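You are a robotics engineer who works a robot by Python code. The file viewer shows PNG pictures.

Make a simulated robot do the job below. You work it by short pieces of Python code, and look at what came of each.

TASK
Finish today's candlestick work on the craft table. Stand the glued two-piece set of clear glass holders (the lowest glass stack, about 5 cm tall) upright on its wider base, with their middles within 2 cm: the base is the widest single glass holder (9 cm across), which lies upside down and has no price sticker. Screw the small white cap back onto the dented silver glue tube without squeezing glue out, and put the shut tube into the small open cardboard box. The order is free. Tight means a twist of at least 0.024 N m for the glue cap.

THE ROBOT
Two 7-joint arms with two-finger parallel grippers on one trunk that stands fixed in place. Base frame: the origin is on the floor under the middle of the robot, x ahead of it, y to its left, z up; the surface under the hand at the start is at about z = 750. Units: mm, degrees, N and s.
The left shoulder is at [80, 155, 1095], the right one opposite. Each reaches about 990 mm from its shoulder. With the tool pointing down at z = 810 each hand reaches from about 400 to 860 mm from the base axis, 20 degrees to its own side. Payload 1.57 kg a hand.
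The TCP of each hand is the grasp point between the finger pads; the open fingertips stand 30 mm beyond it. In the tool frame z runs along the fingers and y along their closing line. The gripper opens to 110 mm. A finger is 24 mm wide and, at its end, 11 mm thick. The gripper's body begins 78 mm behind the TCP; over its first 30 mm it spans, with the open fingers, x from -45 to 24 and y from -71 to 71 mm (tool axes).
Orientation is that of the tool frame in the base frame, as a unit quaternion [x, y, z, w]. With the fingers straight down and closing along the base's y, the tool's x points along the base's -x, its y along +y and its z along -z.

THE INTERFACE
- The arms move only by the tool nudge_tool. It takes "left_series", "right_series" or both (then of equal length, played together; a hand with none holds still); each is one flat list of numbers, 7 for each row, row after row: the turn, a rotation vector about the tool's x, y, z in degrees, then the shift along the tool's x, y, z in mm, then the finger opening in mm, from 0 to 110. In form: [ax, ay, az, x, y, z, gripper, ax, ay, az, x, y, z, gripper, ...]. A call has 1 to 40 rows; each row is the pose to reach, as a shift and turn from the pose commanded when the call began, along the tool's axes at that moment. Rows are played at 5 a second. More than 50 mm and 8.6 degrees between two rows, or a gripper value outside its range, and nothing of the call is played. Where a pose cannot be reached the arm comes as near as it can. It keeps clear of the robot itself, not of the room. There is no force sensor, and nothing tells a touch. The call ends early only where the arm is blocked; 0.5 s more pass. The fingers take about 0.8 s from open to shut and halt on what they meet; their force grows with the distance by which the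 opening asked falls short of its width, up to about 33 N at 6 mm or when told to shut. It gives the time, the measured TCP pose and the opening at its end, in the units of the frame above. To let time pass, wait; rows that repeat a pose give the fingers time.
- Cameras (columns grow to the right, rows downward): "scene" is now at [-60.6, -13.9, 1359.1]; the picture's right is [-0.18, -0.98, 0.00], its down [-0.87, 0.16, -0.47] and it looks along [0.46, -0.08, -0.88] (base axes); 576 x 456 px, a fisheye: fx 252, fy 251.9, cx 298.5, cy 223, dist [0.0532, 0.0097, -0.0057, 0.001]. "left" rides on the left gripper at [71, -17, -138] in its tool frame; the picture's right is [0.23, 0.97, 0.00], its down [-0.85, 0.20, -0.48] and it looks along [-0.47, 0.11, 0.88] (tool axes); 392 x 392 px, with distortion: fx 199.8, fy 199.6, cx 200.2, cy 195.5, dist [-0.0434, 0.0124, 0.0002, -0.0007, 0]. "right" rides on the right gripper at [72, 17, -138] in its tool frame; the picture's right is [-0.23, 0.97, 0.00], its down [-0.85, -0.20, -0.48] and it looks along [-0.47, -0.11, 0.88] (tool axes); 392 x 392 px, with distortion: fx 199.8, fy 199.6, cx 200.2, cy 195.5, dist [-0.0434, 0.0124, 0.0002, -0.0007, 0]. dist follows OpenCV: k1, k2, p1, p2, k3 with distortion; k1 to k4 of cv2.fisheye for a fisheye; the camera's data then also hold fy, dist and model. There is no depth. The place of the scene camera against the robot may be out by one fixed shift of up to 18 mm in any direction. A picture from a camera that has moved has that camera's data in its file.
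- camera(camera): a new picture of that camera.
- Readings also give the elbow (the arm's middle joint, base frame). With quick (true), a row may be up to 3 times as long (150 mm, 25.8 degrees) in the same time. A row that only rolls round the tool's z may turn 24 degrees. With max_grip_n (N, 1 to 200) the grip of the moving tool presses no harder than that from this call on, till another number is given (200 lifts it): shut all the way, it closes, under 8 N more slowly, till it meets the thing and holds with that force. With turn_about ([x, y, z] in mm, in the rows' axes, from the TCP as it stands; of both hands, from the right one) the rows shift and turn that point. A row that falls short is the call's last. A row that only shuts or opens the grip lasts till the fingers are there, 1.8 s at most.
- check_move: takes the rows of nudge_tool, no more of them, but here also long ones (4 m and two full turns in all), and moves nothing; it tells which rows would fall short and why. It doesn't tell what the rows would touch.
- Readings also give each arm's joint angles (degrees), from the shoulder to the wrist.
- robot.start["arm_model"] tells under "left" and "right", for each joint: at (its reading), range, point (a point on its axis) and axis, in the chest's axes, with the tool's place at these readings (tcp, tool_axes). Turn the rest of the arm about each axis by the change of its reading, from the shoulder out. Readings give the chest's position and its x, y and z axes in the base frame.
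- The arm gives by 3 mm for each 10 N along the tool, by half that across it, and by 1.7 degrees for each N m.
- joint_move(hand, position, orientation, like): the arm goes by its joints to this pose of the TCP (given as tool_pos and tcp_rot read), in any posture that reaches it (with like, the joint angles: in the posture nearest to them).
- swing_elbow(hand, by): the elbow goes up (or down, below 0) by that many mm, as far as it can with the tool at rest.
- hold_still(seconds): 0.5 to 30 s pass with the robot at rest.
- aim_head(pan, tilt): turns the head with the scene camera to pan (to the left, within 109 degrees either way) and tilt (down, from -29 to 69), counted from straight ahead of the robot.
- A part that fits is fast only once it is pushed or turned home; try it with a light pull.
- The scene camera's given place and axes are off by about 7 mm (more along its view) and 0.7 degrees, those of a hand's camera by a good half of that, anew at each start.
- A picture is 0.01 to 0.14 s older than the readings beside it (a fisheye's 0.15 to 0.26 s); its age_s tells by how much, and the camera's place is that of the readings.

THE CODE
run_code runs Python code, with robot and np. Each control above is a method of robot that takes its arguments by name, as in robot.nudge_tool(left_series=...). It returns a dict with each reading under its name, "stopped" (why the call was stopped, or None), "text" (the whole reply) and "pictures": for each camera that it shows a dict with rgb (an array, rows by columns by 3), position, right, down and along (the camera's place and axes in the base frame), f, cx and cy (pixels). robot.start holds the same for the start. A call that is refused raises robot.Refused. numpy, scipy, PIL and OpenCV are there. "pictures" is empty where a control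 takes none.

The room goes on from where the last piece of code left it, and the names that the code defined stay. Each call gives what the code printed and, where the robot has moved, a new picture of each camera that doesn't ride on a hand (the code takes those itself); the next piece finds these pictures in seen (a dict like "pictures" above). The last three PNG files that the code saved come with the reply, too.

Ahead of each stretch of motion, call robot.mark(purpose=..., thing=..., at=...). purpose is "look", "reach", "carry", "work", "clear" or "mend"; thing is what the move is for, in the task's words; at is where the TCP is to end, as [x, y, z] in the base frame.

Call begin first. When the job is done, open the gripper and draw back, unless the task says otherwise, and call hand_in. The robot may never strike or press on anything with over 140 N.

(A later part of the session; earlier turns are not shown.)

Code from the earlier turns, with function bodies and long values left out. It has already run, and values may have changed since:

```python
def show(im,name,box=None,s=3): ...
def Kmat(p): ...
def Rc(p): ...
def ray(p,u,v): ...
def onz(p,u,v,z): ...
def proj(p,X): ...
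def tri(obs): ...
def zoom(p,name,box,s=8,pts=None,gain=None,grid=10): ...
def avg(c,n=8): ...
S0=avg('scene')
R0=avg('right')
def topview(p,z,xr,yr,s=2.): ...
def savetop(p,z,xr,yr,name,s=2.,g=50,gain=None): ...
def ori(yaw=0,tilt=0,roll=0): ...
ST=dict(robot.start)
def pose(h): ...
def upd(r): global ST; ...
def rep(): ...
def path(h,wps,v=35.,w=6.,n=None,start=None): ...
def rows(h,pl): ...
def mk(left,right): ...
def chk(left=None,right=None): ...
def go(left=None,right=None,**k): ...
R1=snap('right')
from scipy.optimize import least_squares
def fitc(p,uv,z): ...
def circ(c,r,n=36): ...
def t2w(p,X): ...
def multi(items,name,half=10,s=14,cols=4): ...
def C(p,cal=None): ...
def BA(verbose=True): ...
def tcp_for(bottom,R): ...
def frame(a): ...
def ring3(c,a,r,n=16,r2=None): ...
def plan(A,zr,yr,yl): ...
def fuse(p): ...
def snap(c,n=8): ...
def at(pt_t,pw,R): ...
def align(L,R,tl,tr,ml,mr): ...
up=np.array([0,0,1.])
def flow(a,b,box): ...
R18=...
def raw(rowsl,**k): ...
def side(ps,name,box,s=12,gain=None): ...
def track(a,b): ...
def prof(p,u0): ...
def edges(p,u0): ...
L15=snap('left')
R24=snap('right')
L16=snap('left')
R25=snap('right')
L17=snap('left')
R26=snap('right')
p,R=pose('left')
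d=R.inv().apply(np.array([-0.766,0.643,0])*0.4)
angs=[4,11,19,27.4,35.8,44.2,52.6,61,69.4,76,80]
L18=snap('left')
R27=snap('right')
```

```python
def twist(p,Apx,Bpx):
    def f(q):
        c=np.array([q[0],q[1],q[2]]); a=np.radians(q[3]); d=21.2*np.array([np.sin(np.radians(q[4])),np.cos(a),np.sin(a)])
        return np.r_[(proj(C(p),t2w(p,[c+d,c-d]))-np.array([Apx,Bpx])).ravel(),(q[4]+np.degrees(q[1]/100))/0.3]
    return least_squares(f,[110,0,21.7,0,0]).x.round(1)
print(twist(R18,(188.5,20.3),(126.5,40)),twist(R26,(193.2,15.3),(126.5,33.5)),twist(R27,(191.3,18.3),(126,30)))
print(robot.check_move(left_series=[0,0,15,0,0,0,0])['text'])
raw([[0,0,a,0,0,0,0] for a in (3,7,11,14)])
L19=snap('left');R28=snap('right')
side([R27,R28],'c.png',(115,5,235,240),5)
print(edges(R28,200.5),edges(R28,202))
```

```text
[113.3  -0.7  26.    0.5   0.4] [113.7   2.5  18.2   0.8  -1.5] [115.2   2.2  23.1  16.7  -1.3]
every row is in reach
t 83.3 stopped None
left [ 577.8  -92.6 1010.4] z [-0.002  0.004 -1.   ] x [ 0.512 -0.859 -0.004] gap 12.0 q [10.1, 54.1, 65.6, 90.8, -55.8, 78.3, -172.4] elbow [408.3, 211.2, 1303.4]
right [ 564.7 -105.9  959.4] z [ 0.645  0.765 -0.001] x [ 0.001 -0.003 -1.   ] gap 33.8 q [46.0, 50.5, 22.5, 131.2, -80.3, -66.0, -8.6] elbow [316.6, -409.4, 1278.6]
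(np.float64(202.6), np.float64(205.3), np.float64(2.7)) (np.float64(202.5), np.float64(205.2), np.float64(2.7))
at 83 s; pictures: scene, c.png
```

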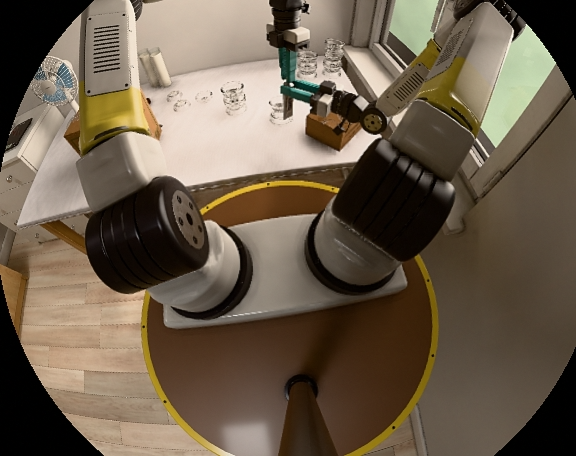

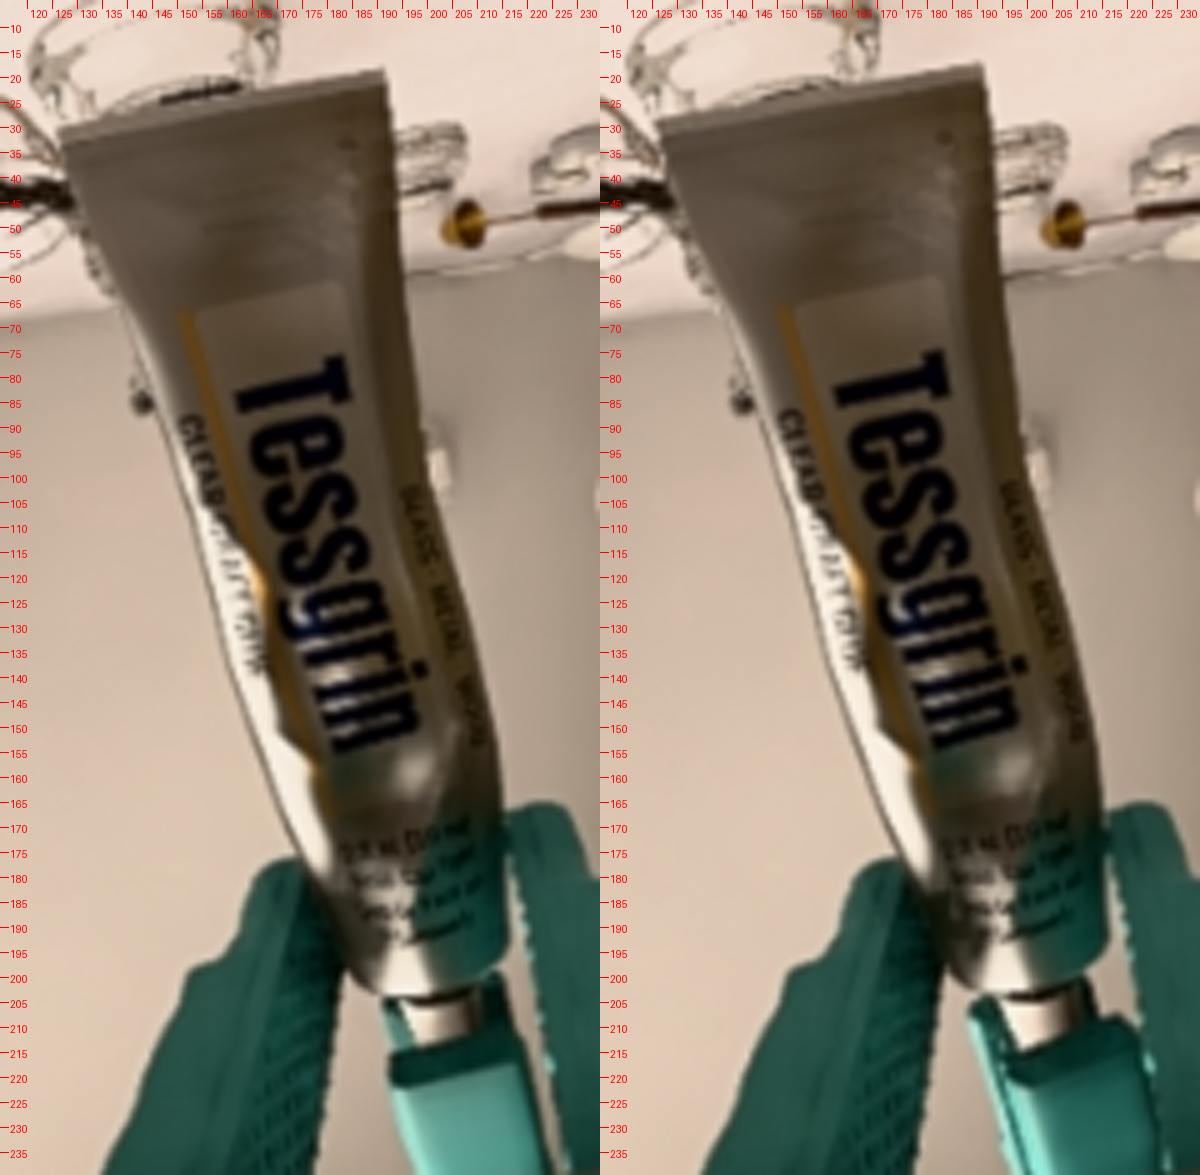

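```python
raw([[0,0,0,0,0,0,23]]+[[0,0,-a,0,0,0,23] for a in (12,32,52,68,76)])
L20=snap('left');R29=snap('right')
zoom(L20,'b.png',(165,140,235,210),14,grid=5,pts=proj(C(L20),np.r_[ring3(t2w(L20,[0,0,37]),up,7,16),ring3(t2w(L20,[0,0,11]),up,4.3,10)]))
side([R28,R29],'a.png',(180,190,230,240),13)
side([R28,R29],'c.png',(115,5,235,240),5)
print(edges(R29,200.5),edges(R29,202))
```

```text
t 85.5 stopped None
left [ 577.9  -93.4 1010.8] z [-0.001  0.006 -1.   ] x [0.957 0.291 0.001] gap 23.1 q [3.9, 46.4, 51.6, 90.7, -45.1, 70.6, -103.0] elbow [382.7, 185.5, 1345.4]
right [ 564.5 -106.1  959.5] z [0.641 0.767 0.001] x [ 0.002 -0.001 -1.   ] gap 33.7 q [46.0, 50.6, 22.5, 131.2, -80.4, -66.1, -8.6] elbow [318.0, -412.7, 1280.0]
(np.float64(202.5), np.float64(205.2), np.float64(2.7)) (np.float64(202.3), np.float64(205.0), np.float64(2.7))
at 86 s; pictures: scene, b.png, a.png, c.png
```

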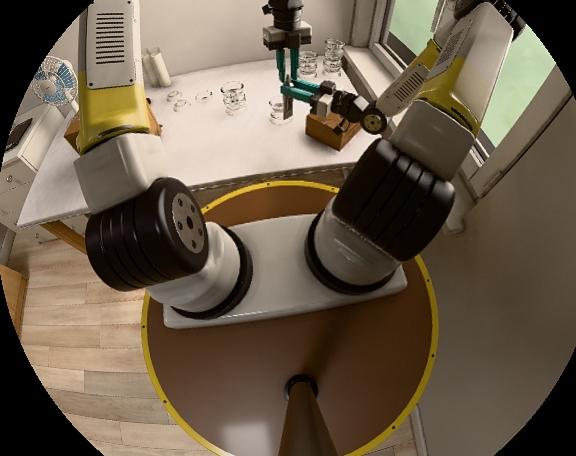

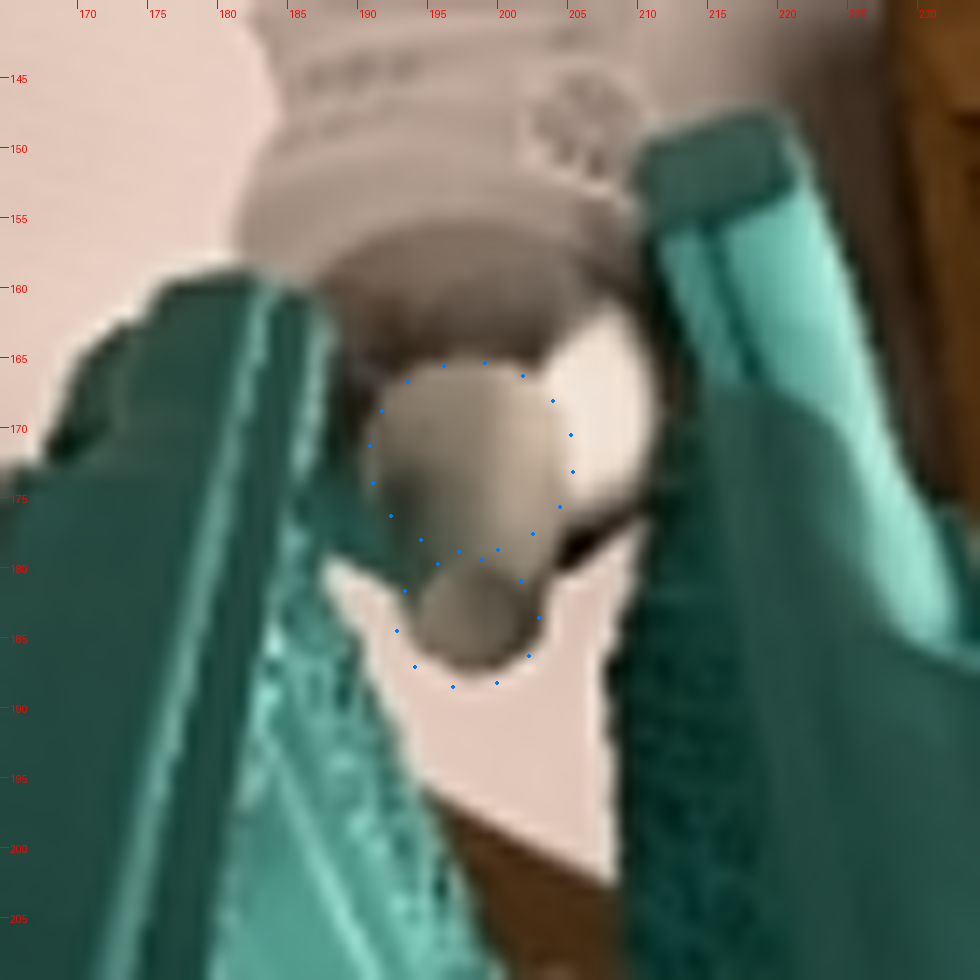

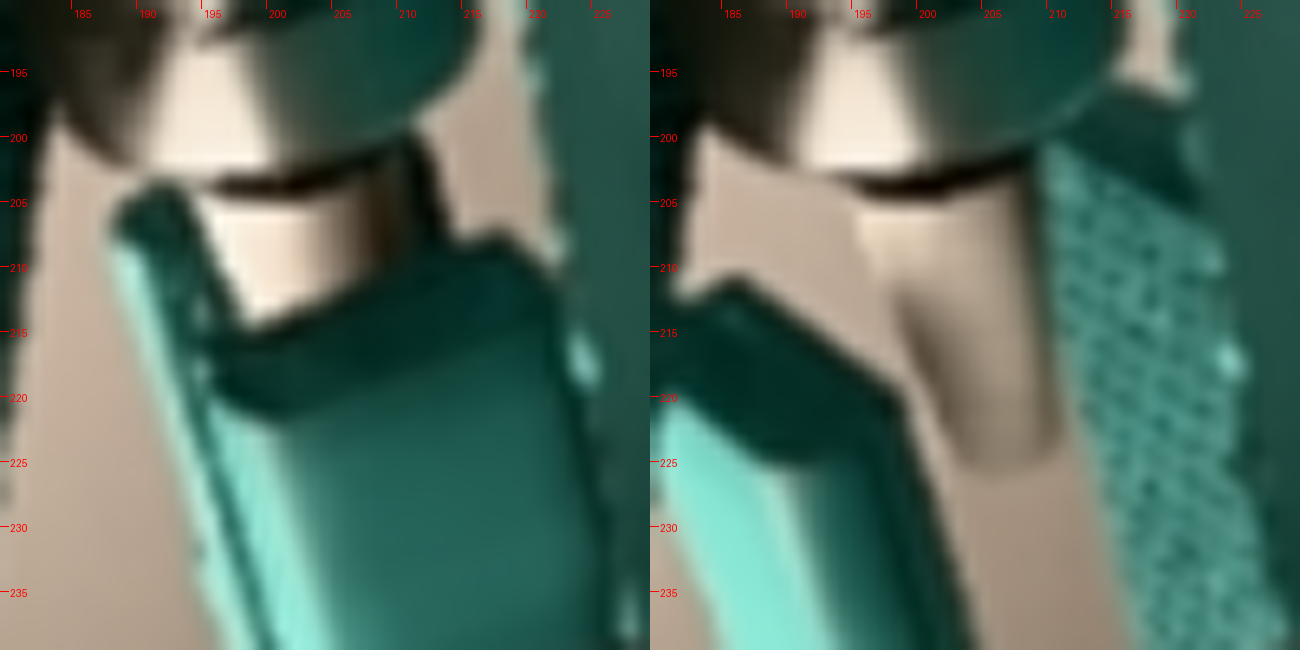

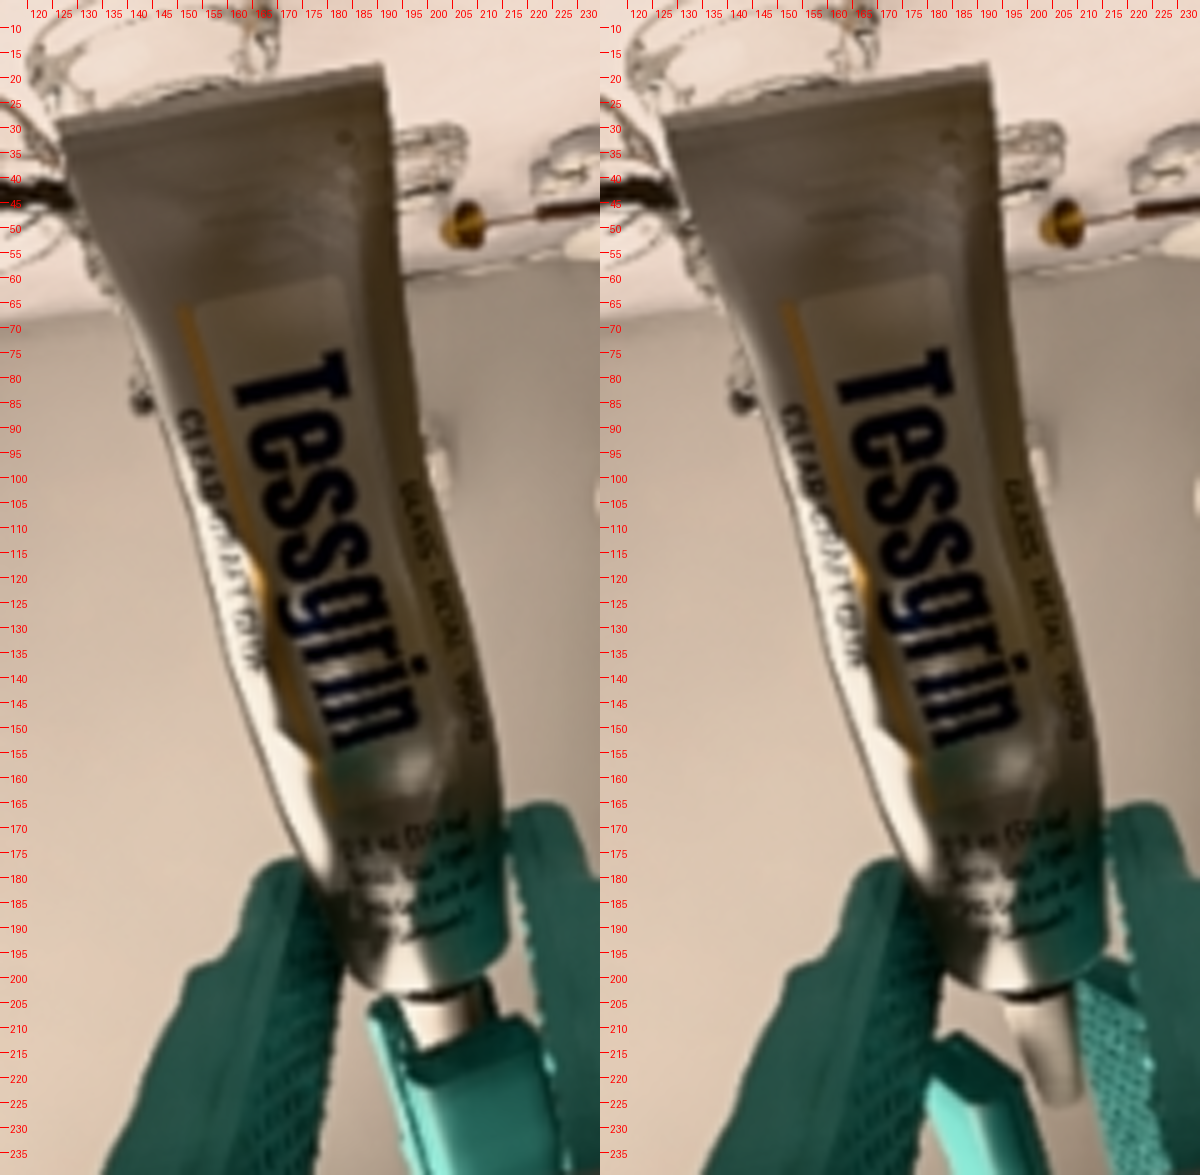

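```python
raw([[0,0,0,0,0,2,18],[0,0,0,0,0,2,0]],max_grip_n=13)
R30=snap('right')
raw([[0,0,a,0,0,0,0] for a in (3,7,11,13)])
R31=snap('right')
side([R30,R31],'c.png',(115,5,235,240),5)
side([R30,R31],'a.png',(115,8,200,45),8)
print(edges(R31,200.5),edges(R31,202))
```

```text
t 86.8 stopped None
left [ 578.   -92.9 1010. ] z [-0.003  0.004 -1.   ] x [ 0.957  0.291 -0.001] gap 12.0 q [4.0, 46.5, 51.6, 91.0, -45.1, 70.3, -103.0] elbow [382.7, 185.5, 1345.4]
right [ 564.3 -109.   959.2] z [ 0.644  0.765 -0.002] x [ 0.002 -0.004 -1.   ] gap 33.7 q [46.0, 50.5, 22.4, 131.2, -80.4, -66.0, -8.6] elbow [318.0, -412.7, 1280.0]
t 88.5 stopped None
left [ 577.8  -92.5 1010.2] z [ 0.    -0.002 -1.   ] x [ 0.998  0.064 -0.   ] gap 11.9 q [5.9, 48.2, 55.3, 91.1, -47.8, 71.9, -114.4] elbow [388.7, 193.9, 1340.9]
right [ 565.8 -108.4  960. ] z [0.644 0.765 0.002] x [ 0.003 -0.    -1.   ] gap 32.9 q [45.9, 50.5, 22.5, 131.2, -80.3, -66.1, -8.5] elbow [318.0, -412.7, 1280.0]
(np.float64(201.8), np.float64(204.3), np.float64(2.5)) (np.float64(201.6), np.float64(204.2), np.float64(2.6))
at 89 s; pictures: scene, c.png, a.png
```

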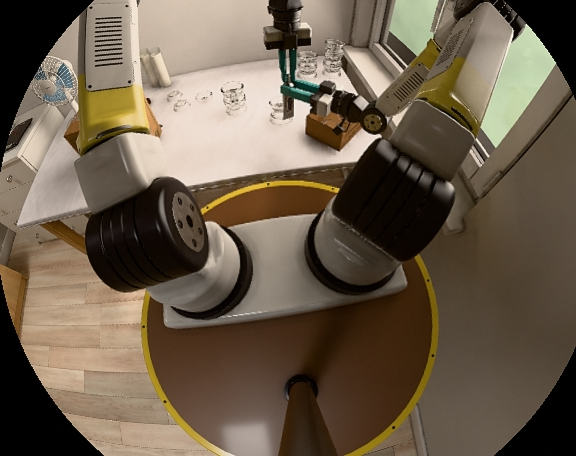

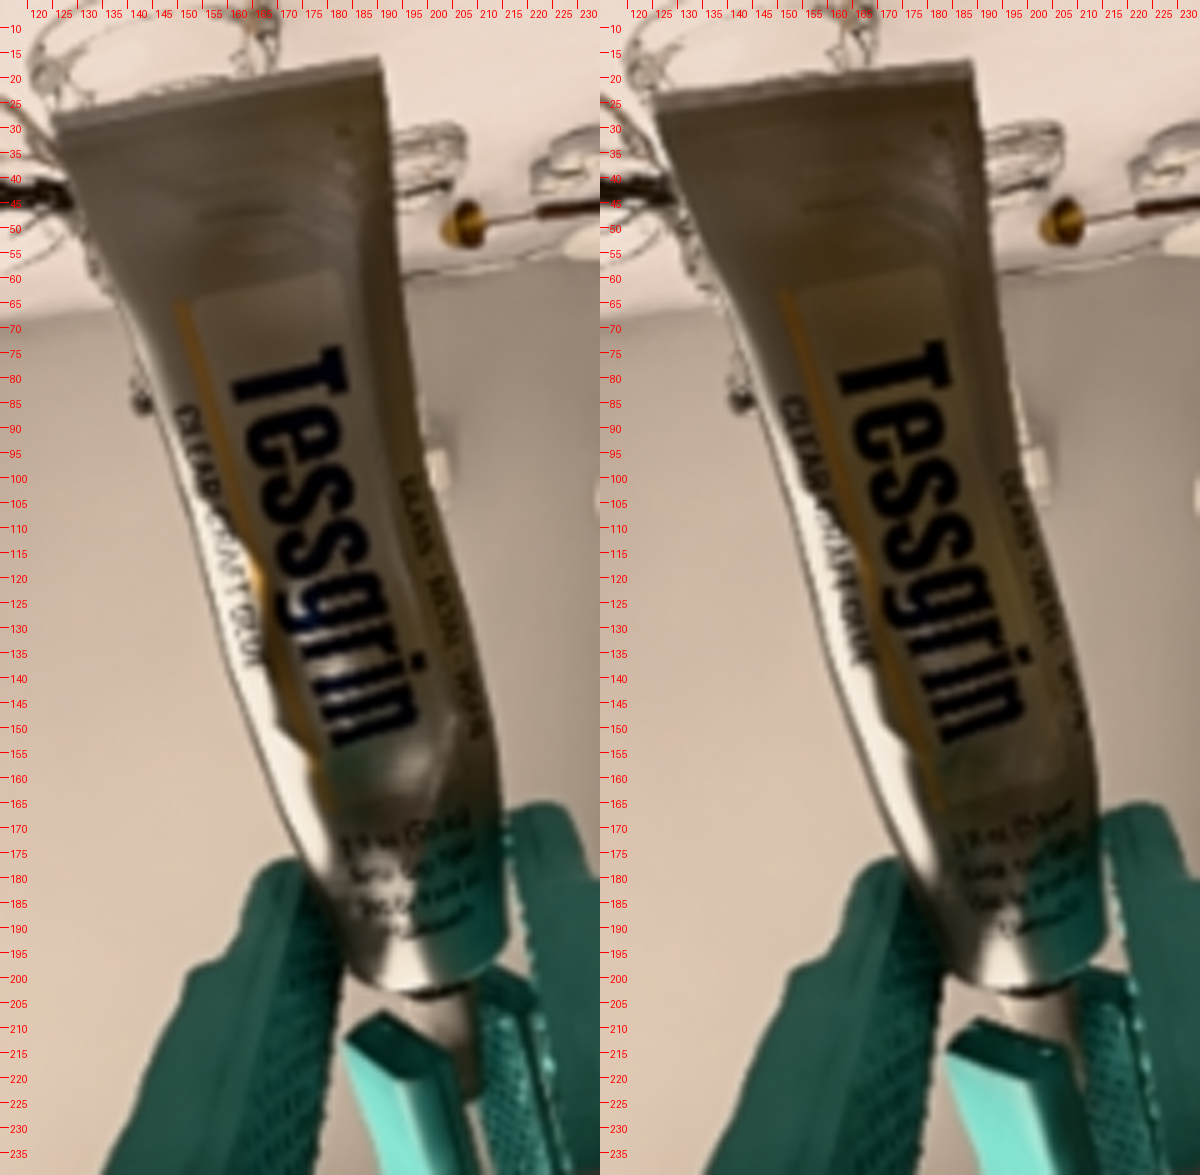

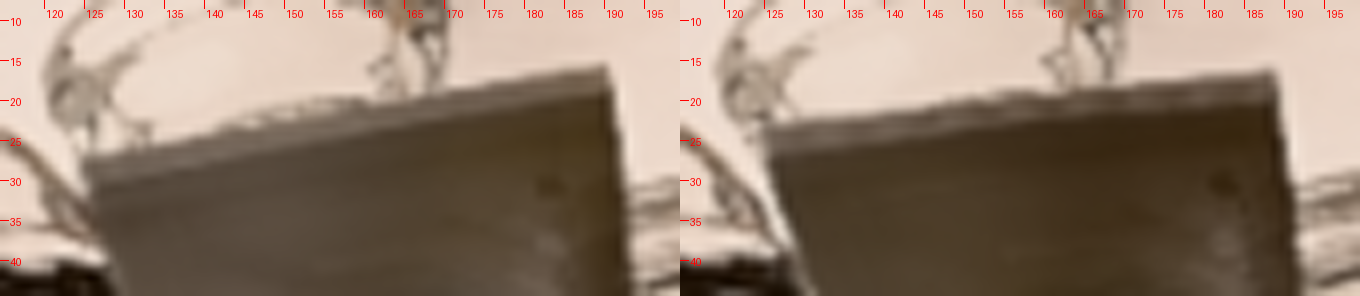

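```python
print(twist(R30,(190.3,15.4),(124.7,26.7)),twist(R31,(188.8,16.2),(125,22.7)))
bD=onz(C(R0),243,104,830); bC=onz(C(R0),183.5,199.5,830); print(bC,bD,onz(C(S0),372.5,103,830),onz(C(S0),342.3,131.7,830))
h1a=[(72,24),(52,47),(58,75),(75,96),(97,103.5),(116,94),(122.5,72),(113,45),(95,29)]
h1b=[(255,134.3),(238,150),(242,162),(252,168.5),(272,148),(266,137.5)]
h2a=[(42,105),(24,122),(32,143),(50,156),(66,160),(82,153),(87.5,137),(78,118),(60,107)]
h2b=[(221,169),(205,183),(210,195),(221,198),(233,193),(237.5,182),(232,172)]
for z in (765,772,778,785):
    print(z,fitc(C(R1),h1a,z)[0],fitc(C(R0),h1b,z)[0],'|',fitc(C(R1),h2a,z)[0],fitc(C(R0),h2b,z)[0])
savetop(C(R1),777,(480,780),(-430,-130),'a.png',3.5)
savetop(C(R0),777,(480,780),(-430,-130),'b.png',3.5)
```

```text
[116.9   2.1  23.1  17.6  -1.2] [117.7   2.4  23.3  26.9  -1.4]
[ 639.14735852 -401.00869245  830.        ] [ 485.55747385 -254.17671818  830.        ] [ 642.12547372 -403.03448389  830.        ] [ 499.87003621 -247.14814911  830.        ]
765 [ 588.  -242.4   38.8] [ 594.3 -230.3   37.4] | [ 647.9 -327.3   40.3] [ 653.6 -317.5   38.4]
772 [ 588.2 -239.3   37.8] [ 592.  -231.8   36.8] | [ 646.5 -322.    39.3] [ 650.3 -317.5   37.8]
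778 [ 588.3 -236.6   37. ] [ 589.9 -233.    36.3] | [ 645.3 -317.4   38.4] [ 647.4 -317.5   37.2]
785 [ 588.4 -233.5   36. ] [ 587.6 -234.5   35.7] | [ 643.9 -312.1   37.4] [ 644.1 -317.6   36.6]
at 89 s; pictures: a.png, b.png
```

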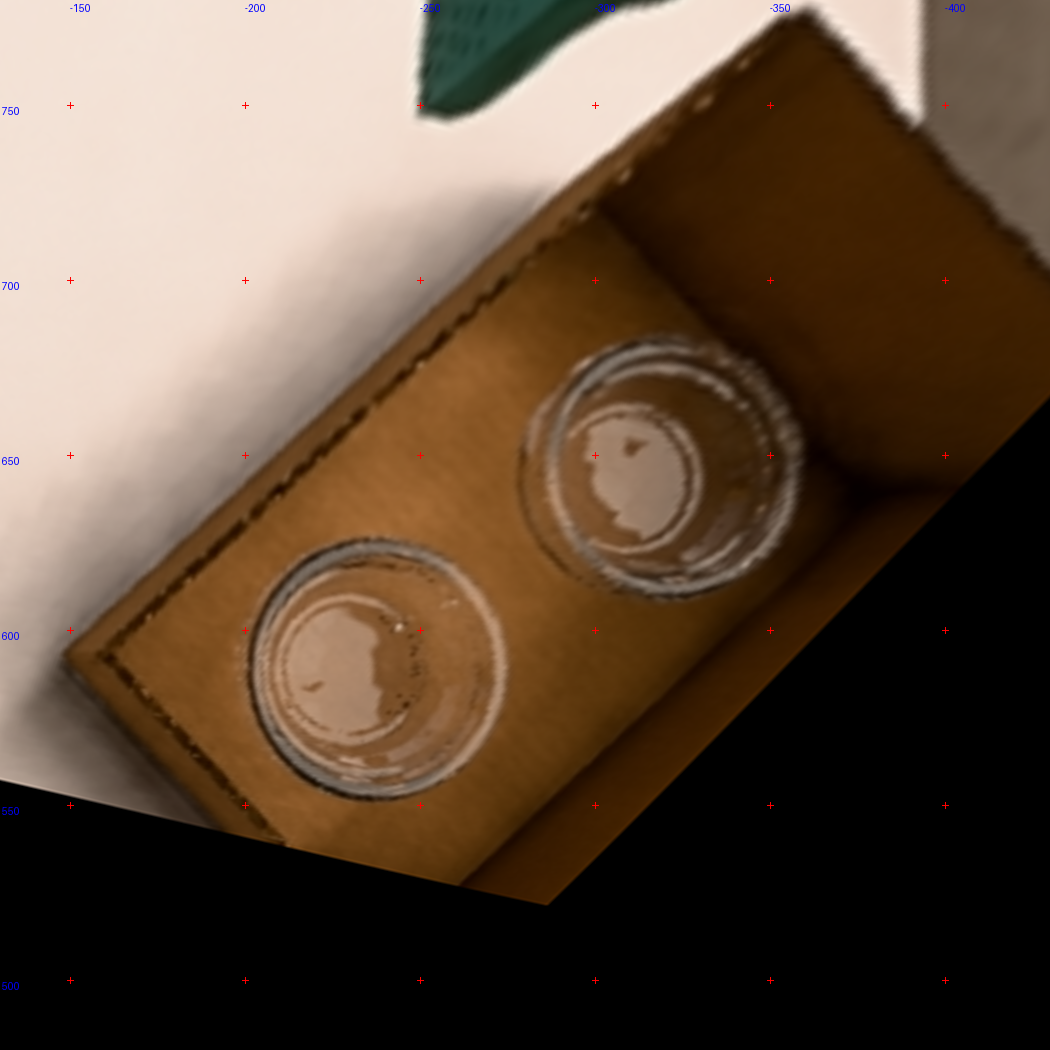

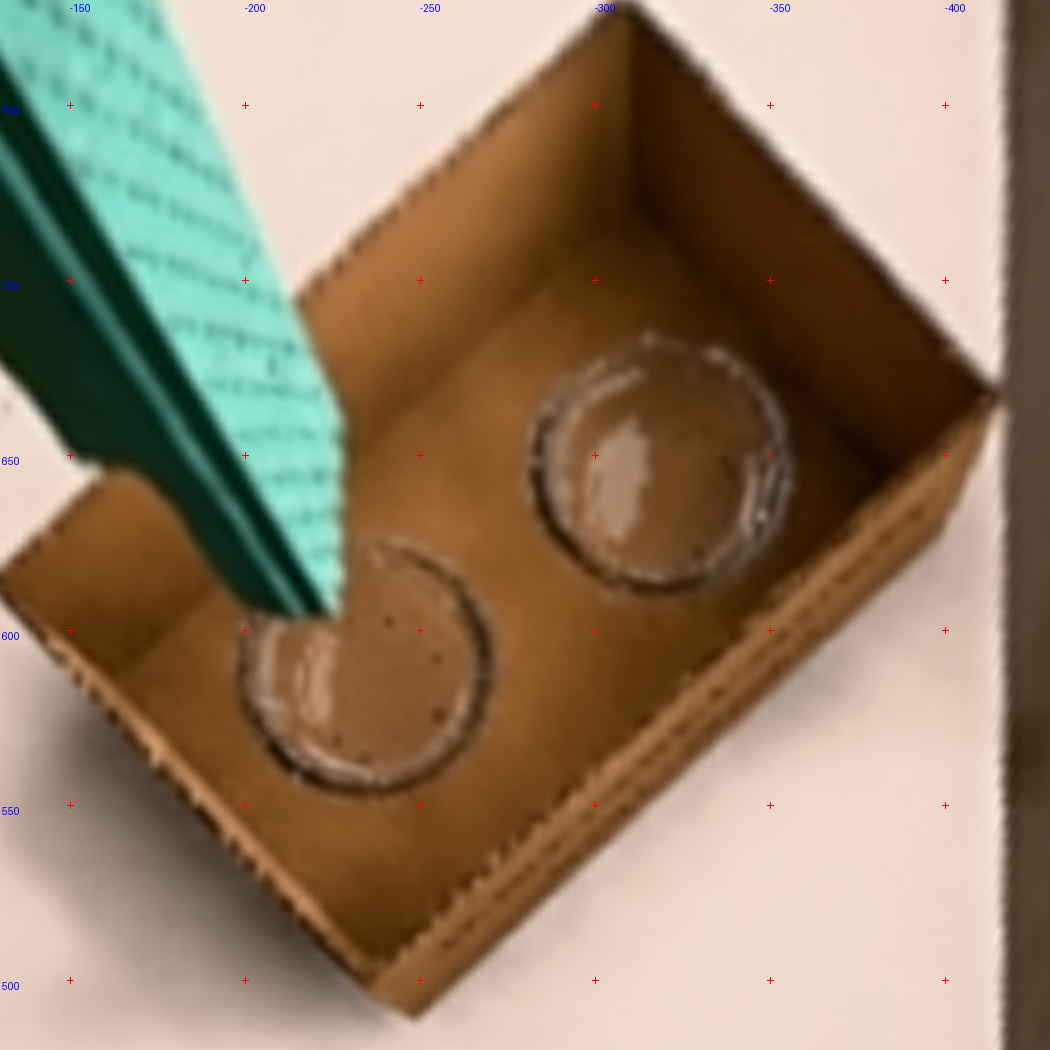

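```python
H1=np.array([589,-235.]);H2=np.array([646,-317.]); dr=(H2-H1)/np.linalg.norm(H2-H1); hd=np.degrees(np.arctan2(dr[1],dr[0]))
Rb=ori(hd,2); tail_t=np.array([117.7,2.4,23.3])
PB=np.array([*(H1-42*dr),790.5])-Rb.apply(tail_t); print(PB,hd)
p,R=pose('left'); pr_,Rr_=pose('right')
robot.mark(purpose='clear',thing='white cap',at=[560,140,1120])
go(left=[(p,R,30)])
pl=path('left',[(p+[0,2,45],R,40),(p+[-5,60,95],R,60),([560,140,1120],R,80)],v=35)
pr=path('right',[([578,-135,985],ori(38,76),0),([610,-225,975],ori(-8,38),0),(PB+[0,0,80],Rb,0)],v=28,w=6)
pr=[(pr_,Rr_,0.)]*6+pr
print(len(pl),len(pr))
r=robot.check_move(**mk(pl,pr)); print(r['text'])
if 'every row' in r['text'] and len(pr)<=40:
    robot.mark(purpose='carry',thing='shut glue tube',at=[float(x) for x in PB.round()])
    go(pl,pr,max_grip_n=5)
    R32=snap('right')
    bu=np.array([0.678,-0.735,0]);bn=np.array([-0.735,-0.678,0]);bA=np.array([593,-151,830.])
    zoom(R32,'a.png',(0,0,392,392),3,grid=20,pts=proj(C(R32),np.r_[circ([*H1,780],36.5),circ([*H2,780],37.5),[bA,bA+216*bu,bA+135*bn,bA+216*bu+135*bn]]))
```

```text
[ 629.73165588 -297.80125549  817.89347703] -55.19598824728679
t 89.3 stopped None
left [ 577.7  -92.4 1009.7] z [ 0.  0. -1.] x [0.998 0.064 0.   ] gap 30.0 q [5.9, 48.3, 55.3, 90.9, -47.8, 72.1, -114.5] elbow [388.7, 193.9, 1340.9]
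right [ 565.8 -108.4  959.9] z [0.64  0.768 0.001] x [ 0.001  0.001 -1.   ] gap 32.9 q [45.9, 50.5, 22.5, 131.2, -80.3, -66.1, -8.5] elbow [318.0, -412.7, 1280.0]
13 38
every row is in reach
t 98.2 stopped None
left [ 557.4  141.5 1119.8] z [ 0.002 -0.008 -1.   ] x [0.998 0.062 0.002] gap 80.7 q [42.1, 28.5, 67.4, 97.9, -35.4, 76.8, -142.9] elbow [253.0, 313.3, 1407.7]
right [ 627.6 -295.8  899.2] z [ 0.023 -0.033 -0.999] x [-0.565  0.824 -0.04 ] gap 32.5 q [-22.9, 52.9, -56.5, 95.2, 42.2, 51.3, 10.0] elbow [393.9, -91.2, 1325.3]
at 98 s; pictures: scene, a.png
```

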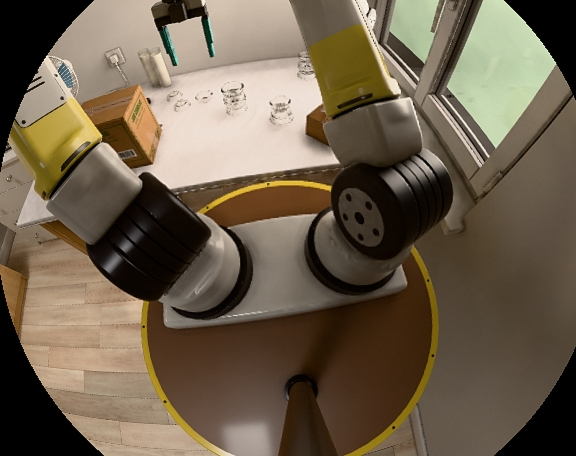

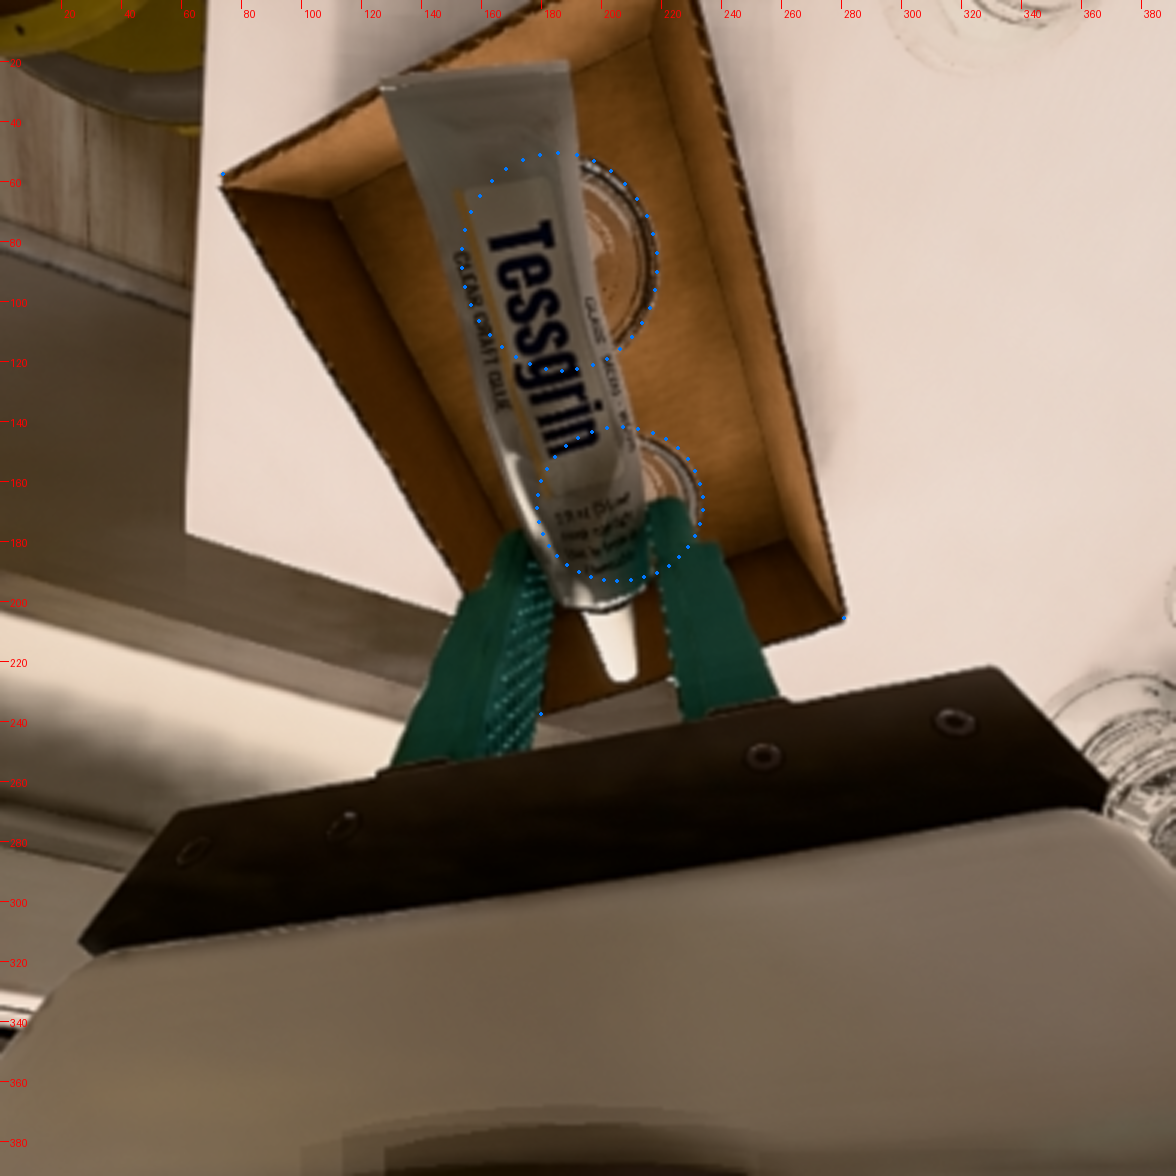

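```python
q=twist(R32,(189,19.3),(126,27.5)); print(q)
D2=onz(C(R32),72.5,61.5,830); print(D2,(D2-bA)@bu,(D2-bA)@bn)
print(fitc(C(R32),[(193,51.5),(207,60),(216,75),(218,90),(213,105),(204,115.5)],780),fitc(C(R32),[(212,143.5),(222,147),(229,155),(232,165),(231,174)],780))
zoom(R32,'a.png',(110,10,240,240),5,grid=10)
```

```text
[116.2   1.8  25.2  24.9  -1. ]
[ 492.95032827 -245.94268589  830.        ] 1.9491966975770032 137.90764975957006
(array([ 588.8, -233.7,   35.3]), np.float64(0.3)) (array([ 646. , -315.4,   34.7]), np.float64(0.4))
at 98 s; pictures: a.png
```

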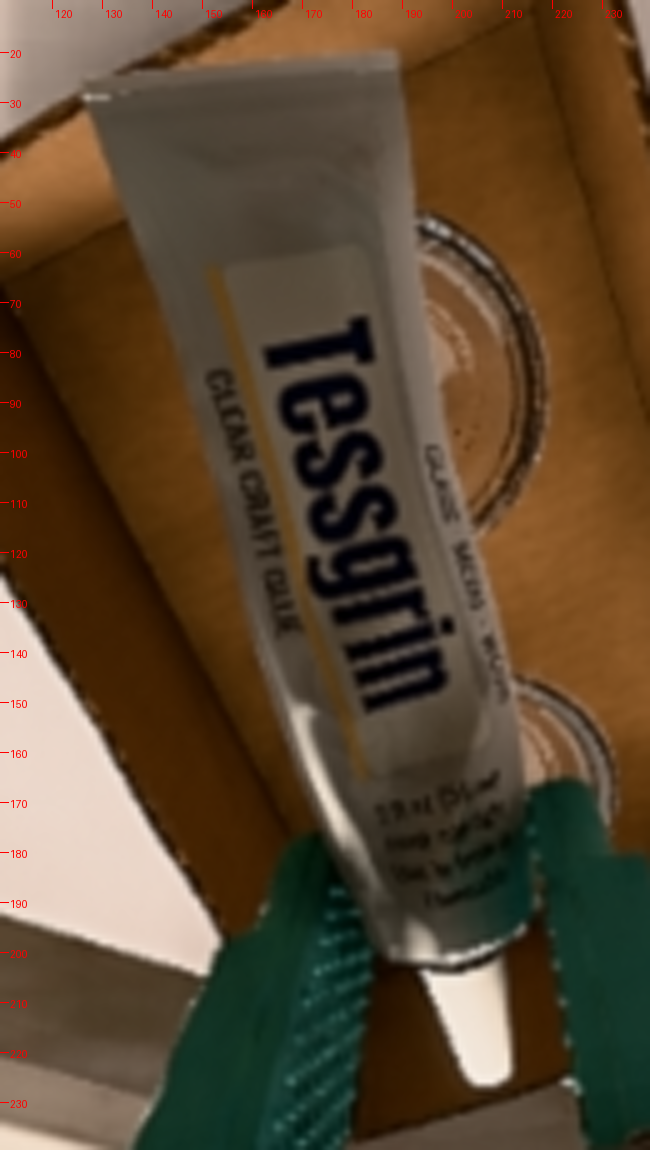

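```python
Rb=ori(hd,0.5); PB=np.array([*(H1-41*dr+np.array([0,1])),0])-Rb.apply([116.5,1.8,0]); PB[2]=815; print(PB)
ST['right_tool_pos']=list(R32['tp'].round(2))
go(right=path('right',[(PB+[0,0,45],Rb,0),(PB+[0,0,6],Rb,0)],v=18)+[(PB+[0,0,3],Rb,0),(PB+[0,0,1],Rb,0),(PB,Rb,0)])
R33=snap('right')
zoom(R33,'a.png',(40,0,340,260),4,grid=20,pts=proj(C(R33),np.r_[circ([*H1,780],36.5),circ([*H2,780],37.5)]))
print(track(R32,R33))
```

```text
[ 630.6126866  -297.01749363  815.        ]
t 100.3 stopped None
left [ 557.5  141.5 1119.8] z [ 0.002 -0.008 -1.   ] x [0.998 0.062 0.002] gap 80.7 q [42.0, 28.5, 67.4, 97.9, -35.4, 76.8, -142.9] elbow [252.3, 314.9, 1410.2]
right [ 630.7 -297.2  815.5] z [ 0.007 -0.004 -1.   ] x [-0.571  0.821 -0.007] gap 32.5 q [-16.3, 59.4, -48.9, 93.4, 46.6, 45.8, 6.7] elbow [426.0, -113.6, 1282.3]
{'T': (array([ 0.02, -0.05], dtype=float32), 0.996), 'in': (array([0.33, 0.19], dtype=float32), 0.965), 'small': (array([ 0.33, -0.11], dtype=float32), 0.908), 'tailA': (array([0.51, 7.23], dtype=float32), 0.8), 'tailB': None}
at 100 s; pictures: scene, a.png
```

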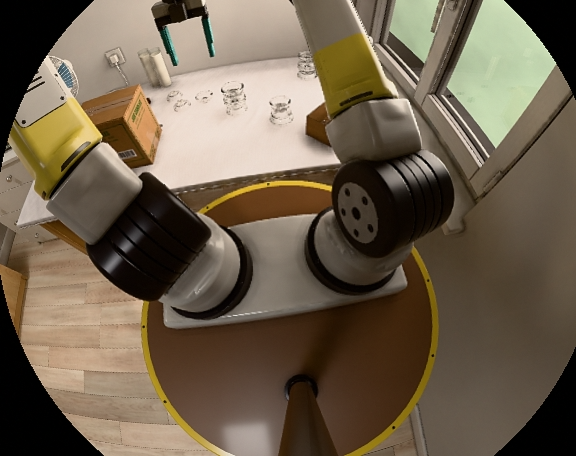

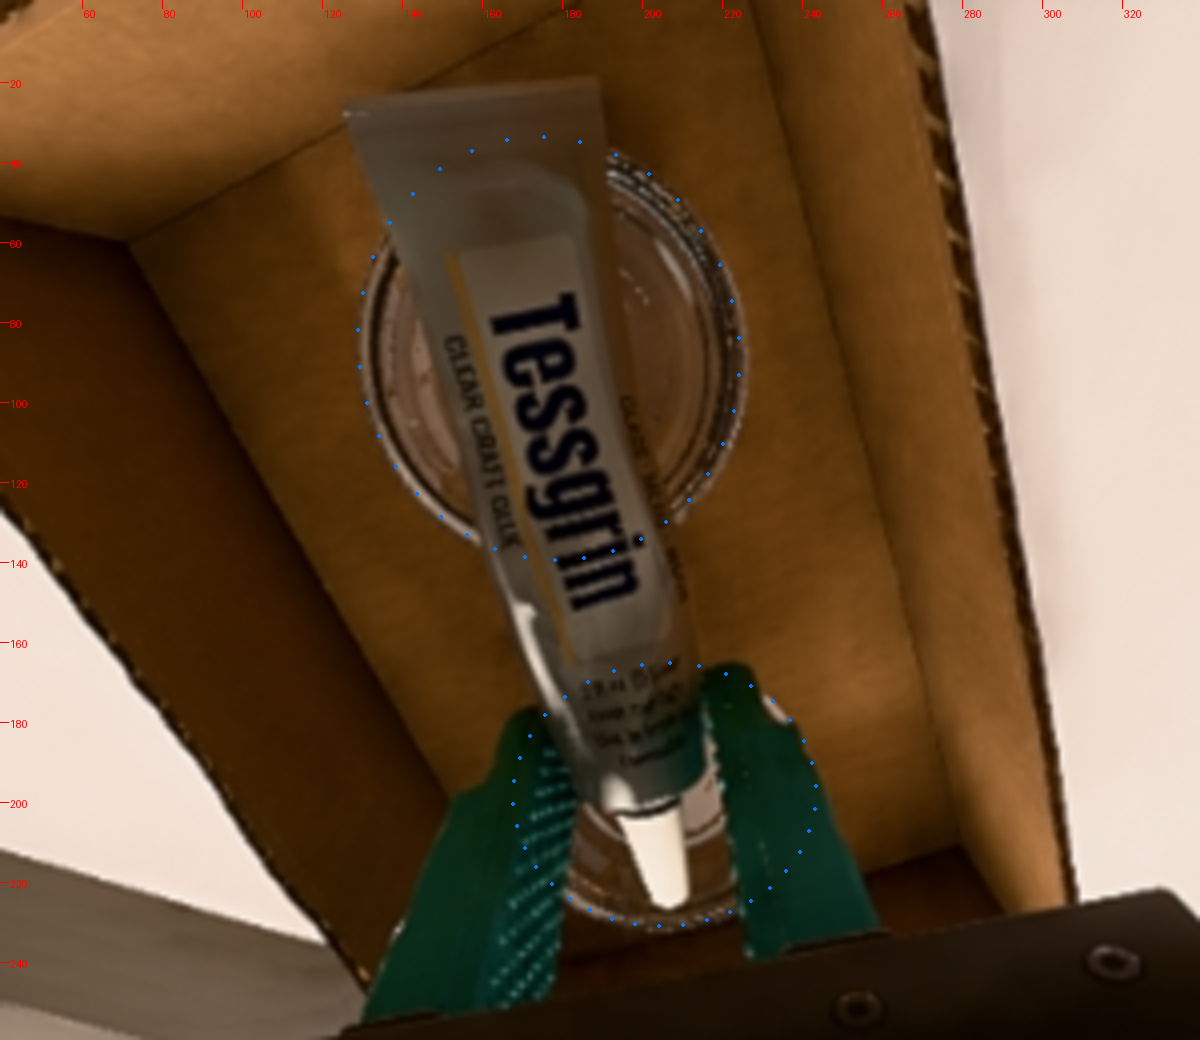

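```python
p,R=pose('right')
go(right=[(p+[0,0,-1.5],R,0),(p+[0,0,-2],R,0),(p+[0,0,-2],R,52)])
robot.mark(purpose='clear',thing='shut glue tube',at=[590,-280,990])
p,R=pose('right')
go(right=path('right',[(p+[0,0,70],R,54),([590,-280,990],R,70)],v=30))
R34=snap('right');S10=snap('scene');L21=snap('left')
zoom(R34,'a.png',(0,0,392,392),3,grid=20,pts=proj(C(R34),np.r_[circ([*H1,780],36.5),circ([*H2,780],37.5),circ([694,-77,752],45.5),circ([694,-77,832],37.5)]))
zoom(R34,'b.png',(150,70,250,200),9,grid=10,gain=(0,170))
zoom(S10,'c.png',(140,30,380,170),6,gain=True)
```

```text
t 101.4 stopped None
left [ 557.7  141.4 1119.7] z [ 0.002 -0.008 -1.   ] x [0.998 0.062 0.002] gap 80.7 q [42.0, 28.5, 67.4, 97.8, -35.4, 76.8, -142.9] elbow [252.3, 314.9, 1410.2]
right [ 632.3 -297.2  812.8] z [ 0.005 -0.003 -1.   ] x [-0.571  0.821 -0.005] gap 51.7 q [-16.6, 60.3, -49.8, 93.1, 48.0, 46.4, 5.9] elbow [430.8, -110.8, 1279.8]
t 104.6 stopped None
left [ 557.6  141.6 1119.7] z [ 0.002 -0.008 -1.   ] x [0.998 0.062 0.002] gap 80.7 q [42.0, 28.6, 67.3, 97.8, -35.4, 76.9, -142.9] elbow [252.3, 314.9, 1410.2]
right [ 589.3 -281.4  988.8] z [ 0.001 -0.003 -1.   ] x [-0.573  0.819 -0.003] gap 68.8 q [-31.0, 42.7, -63.6, 99.3, 34.5, 58.7, 13.2] elbow [335.7, -85.5, 1386.7]
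at 105 s; pictures: scene, a.png, b.png, c.png
```

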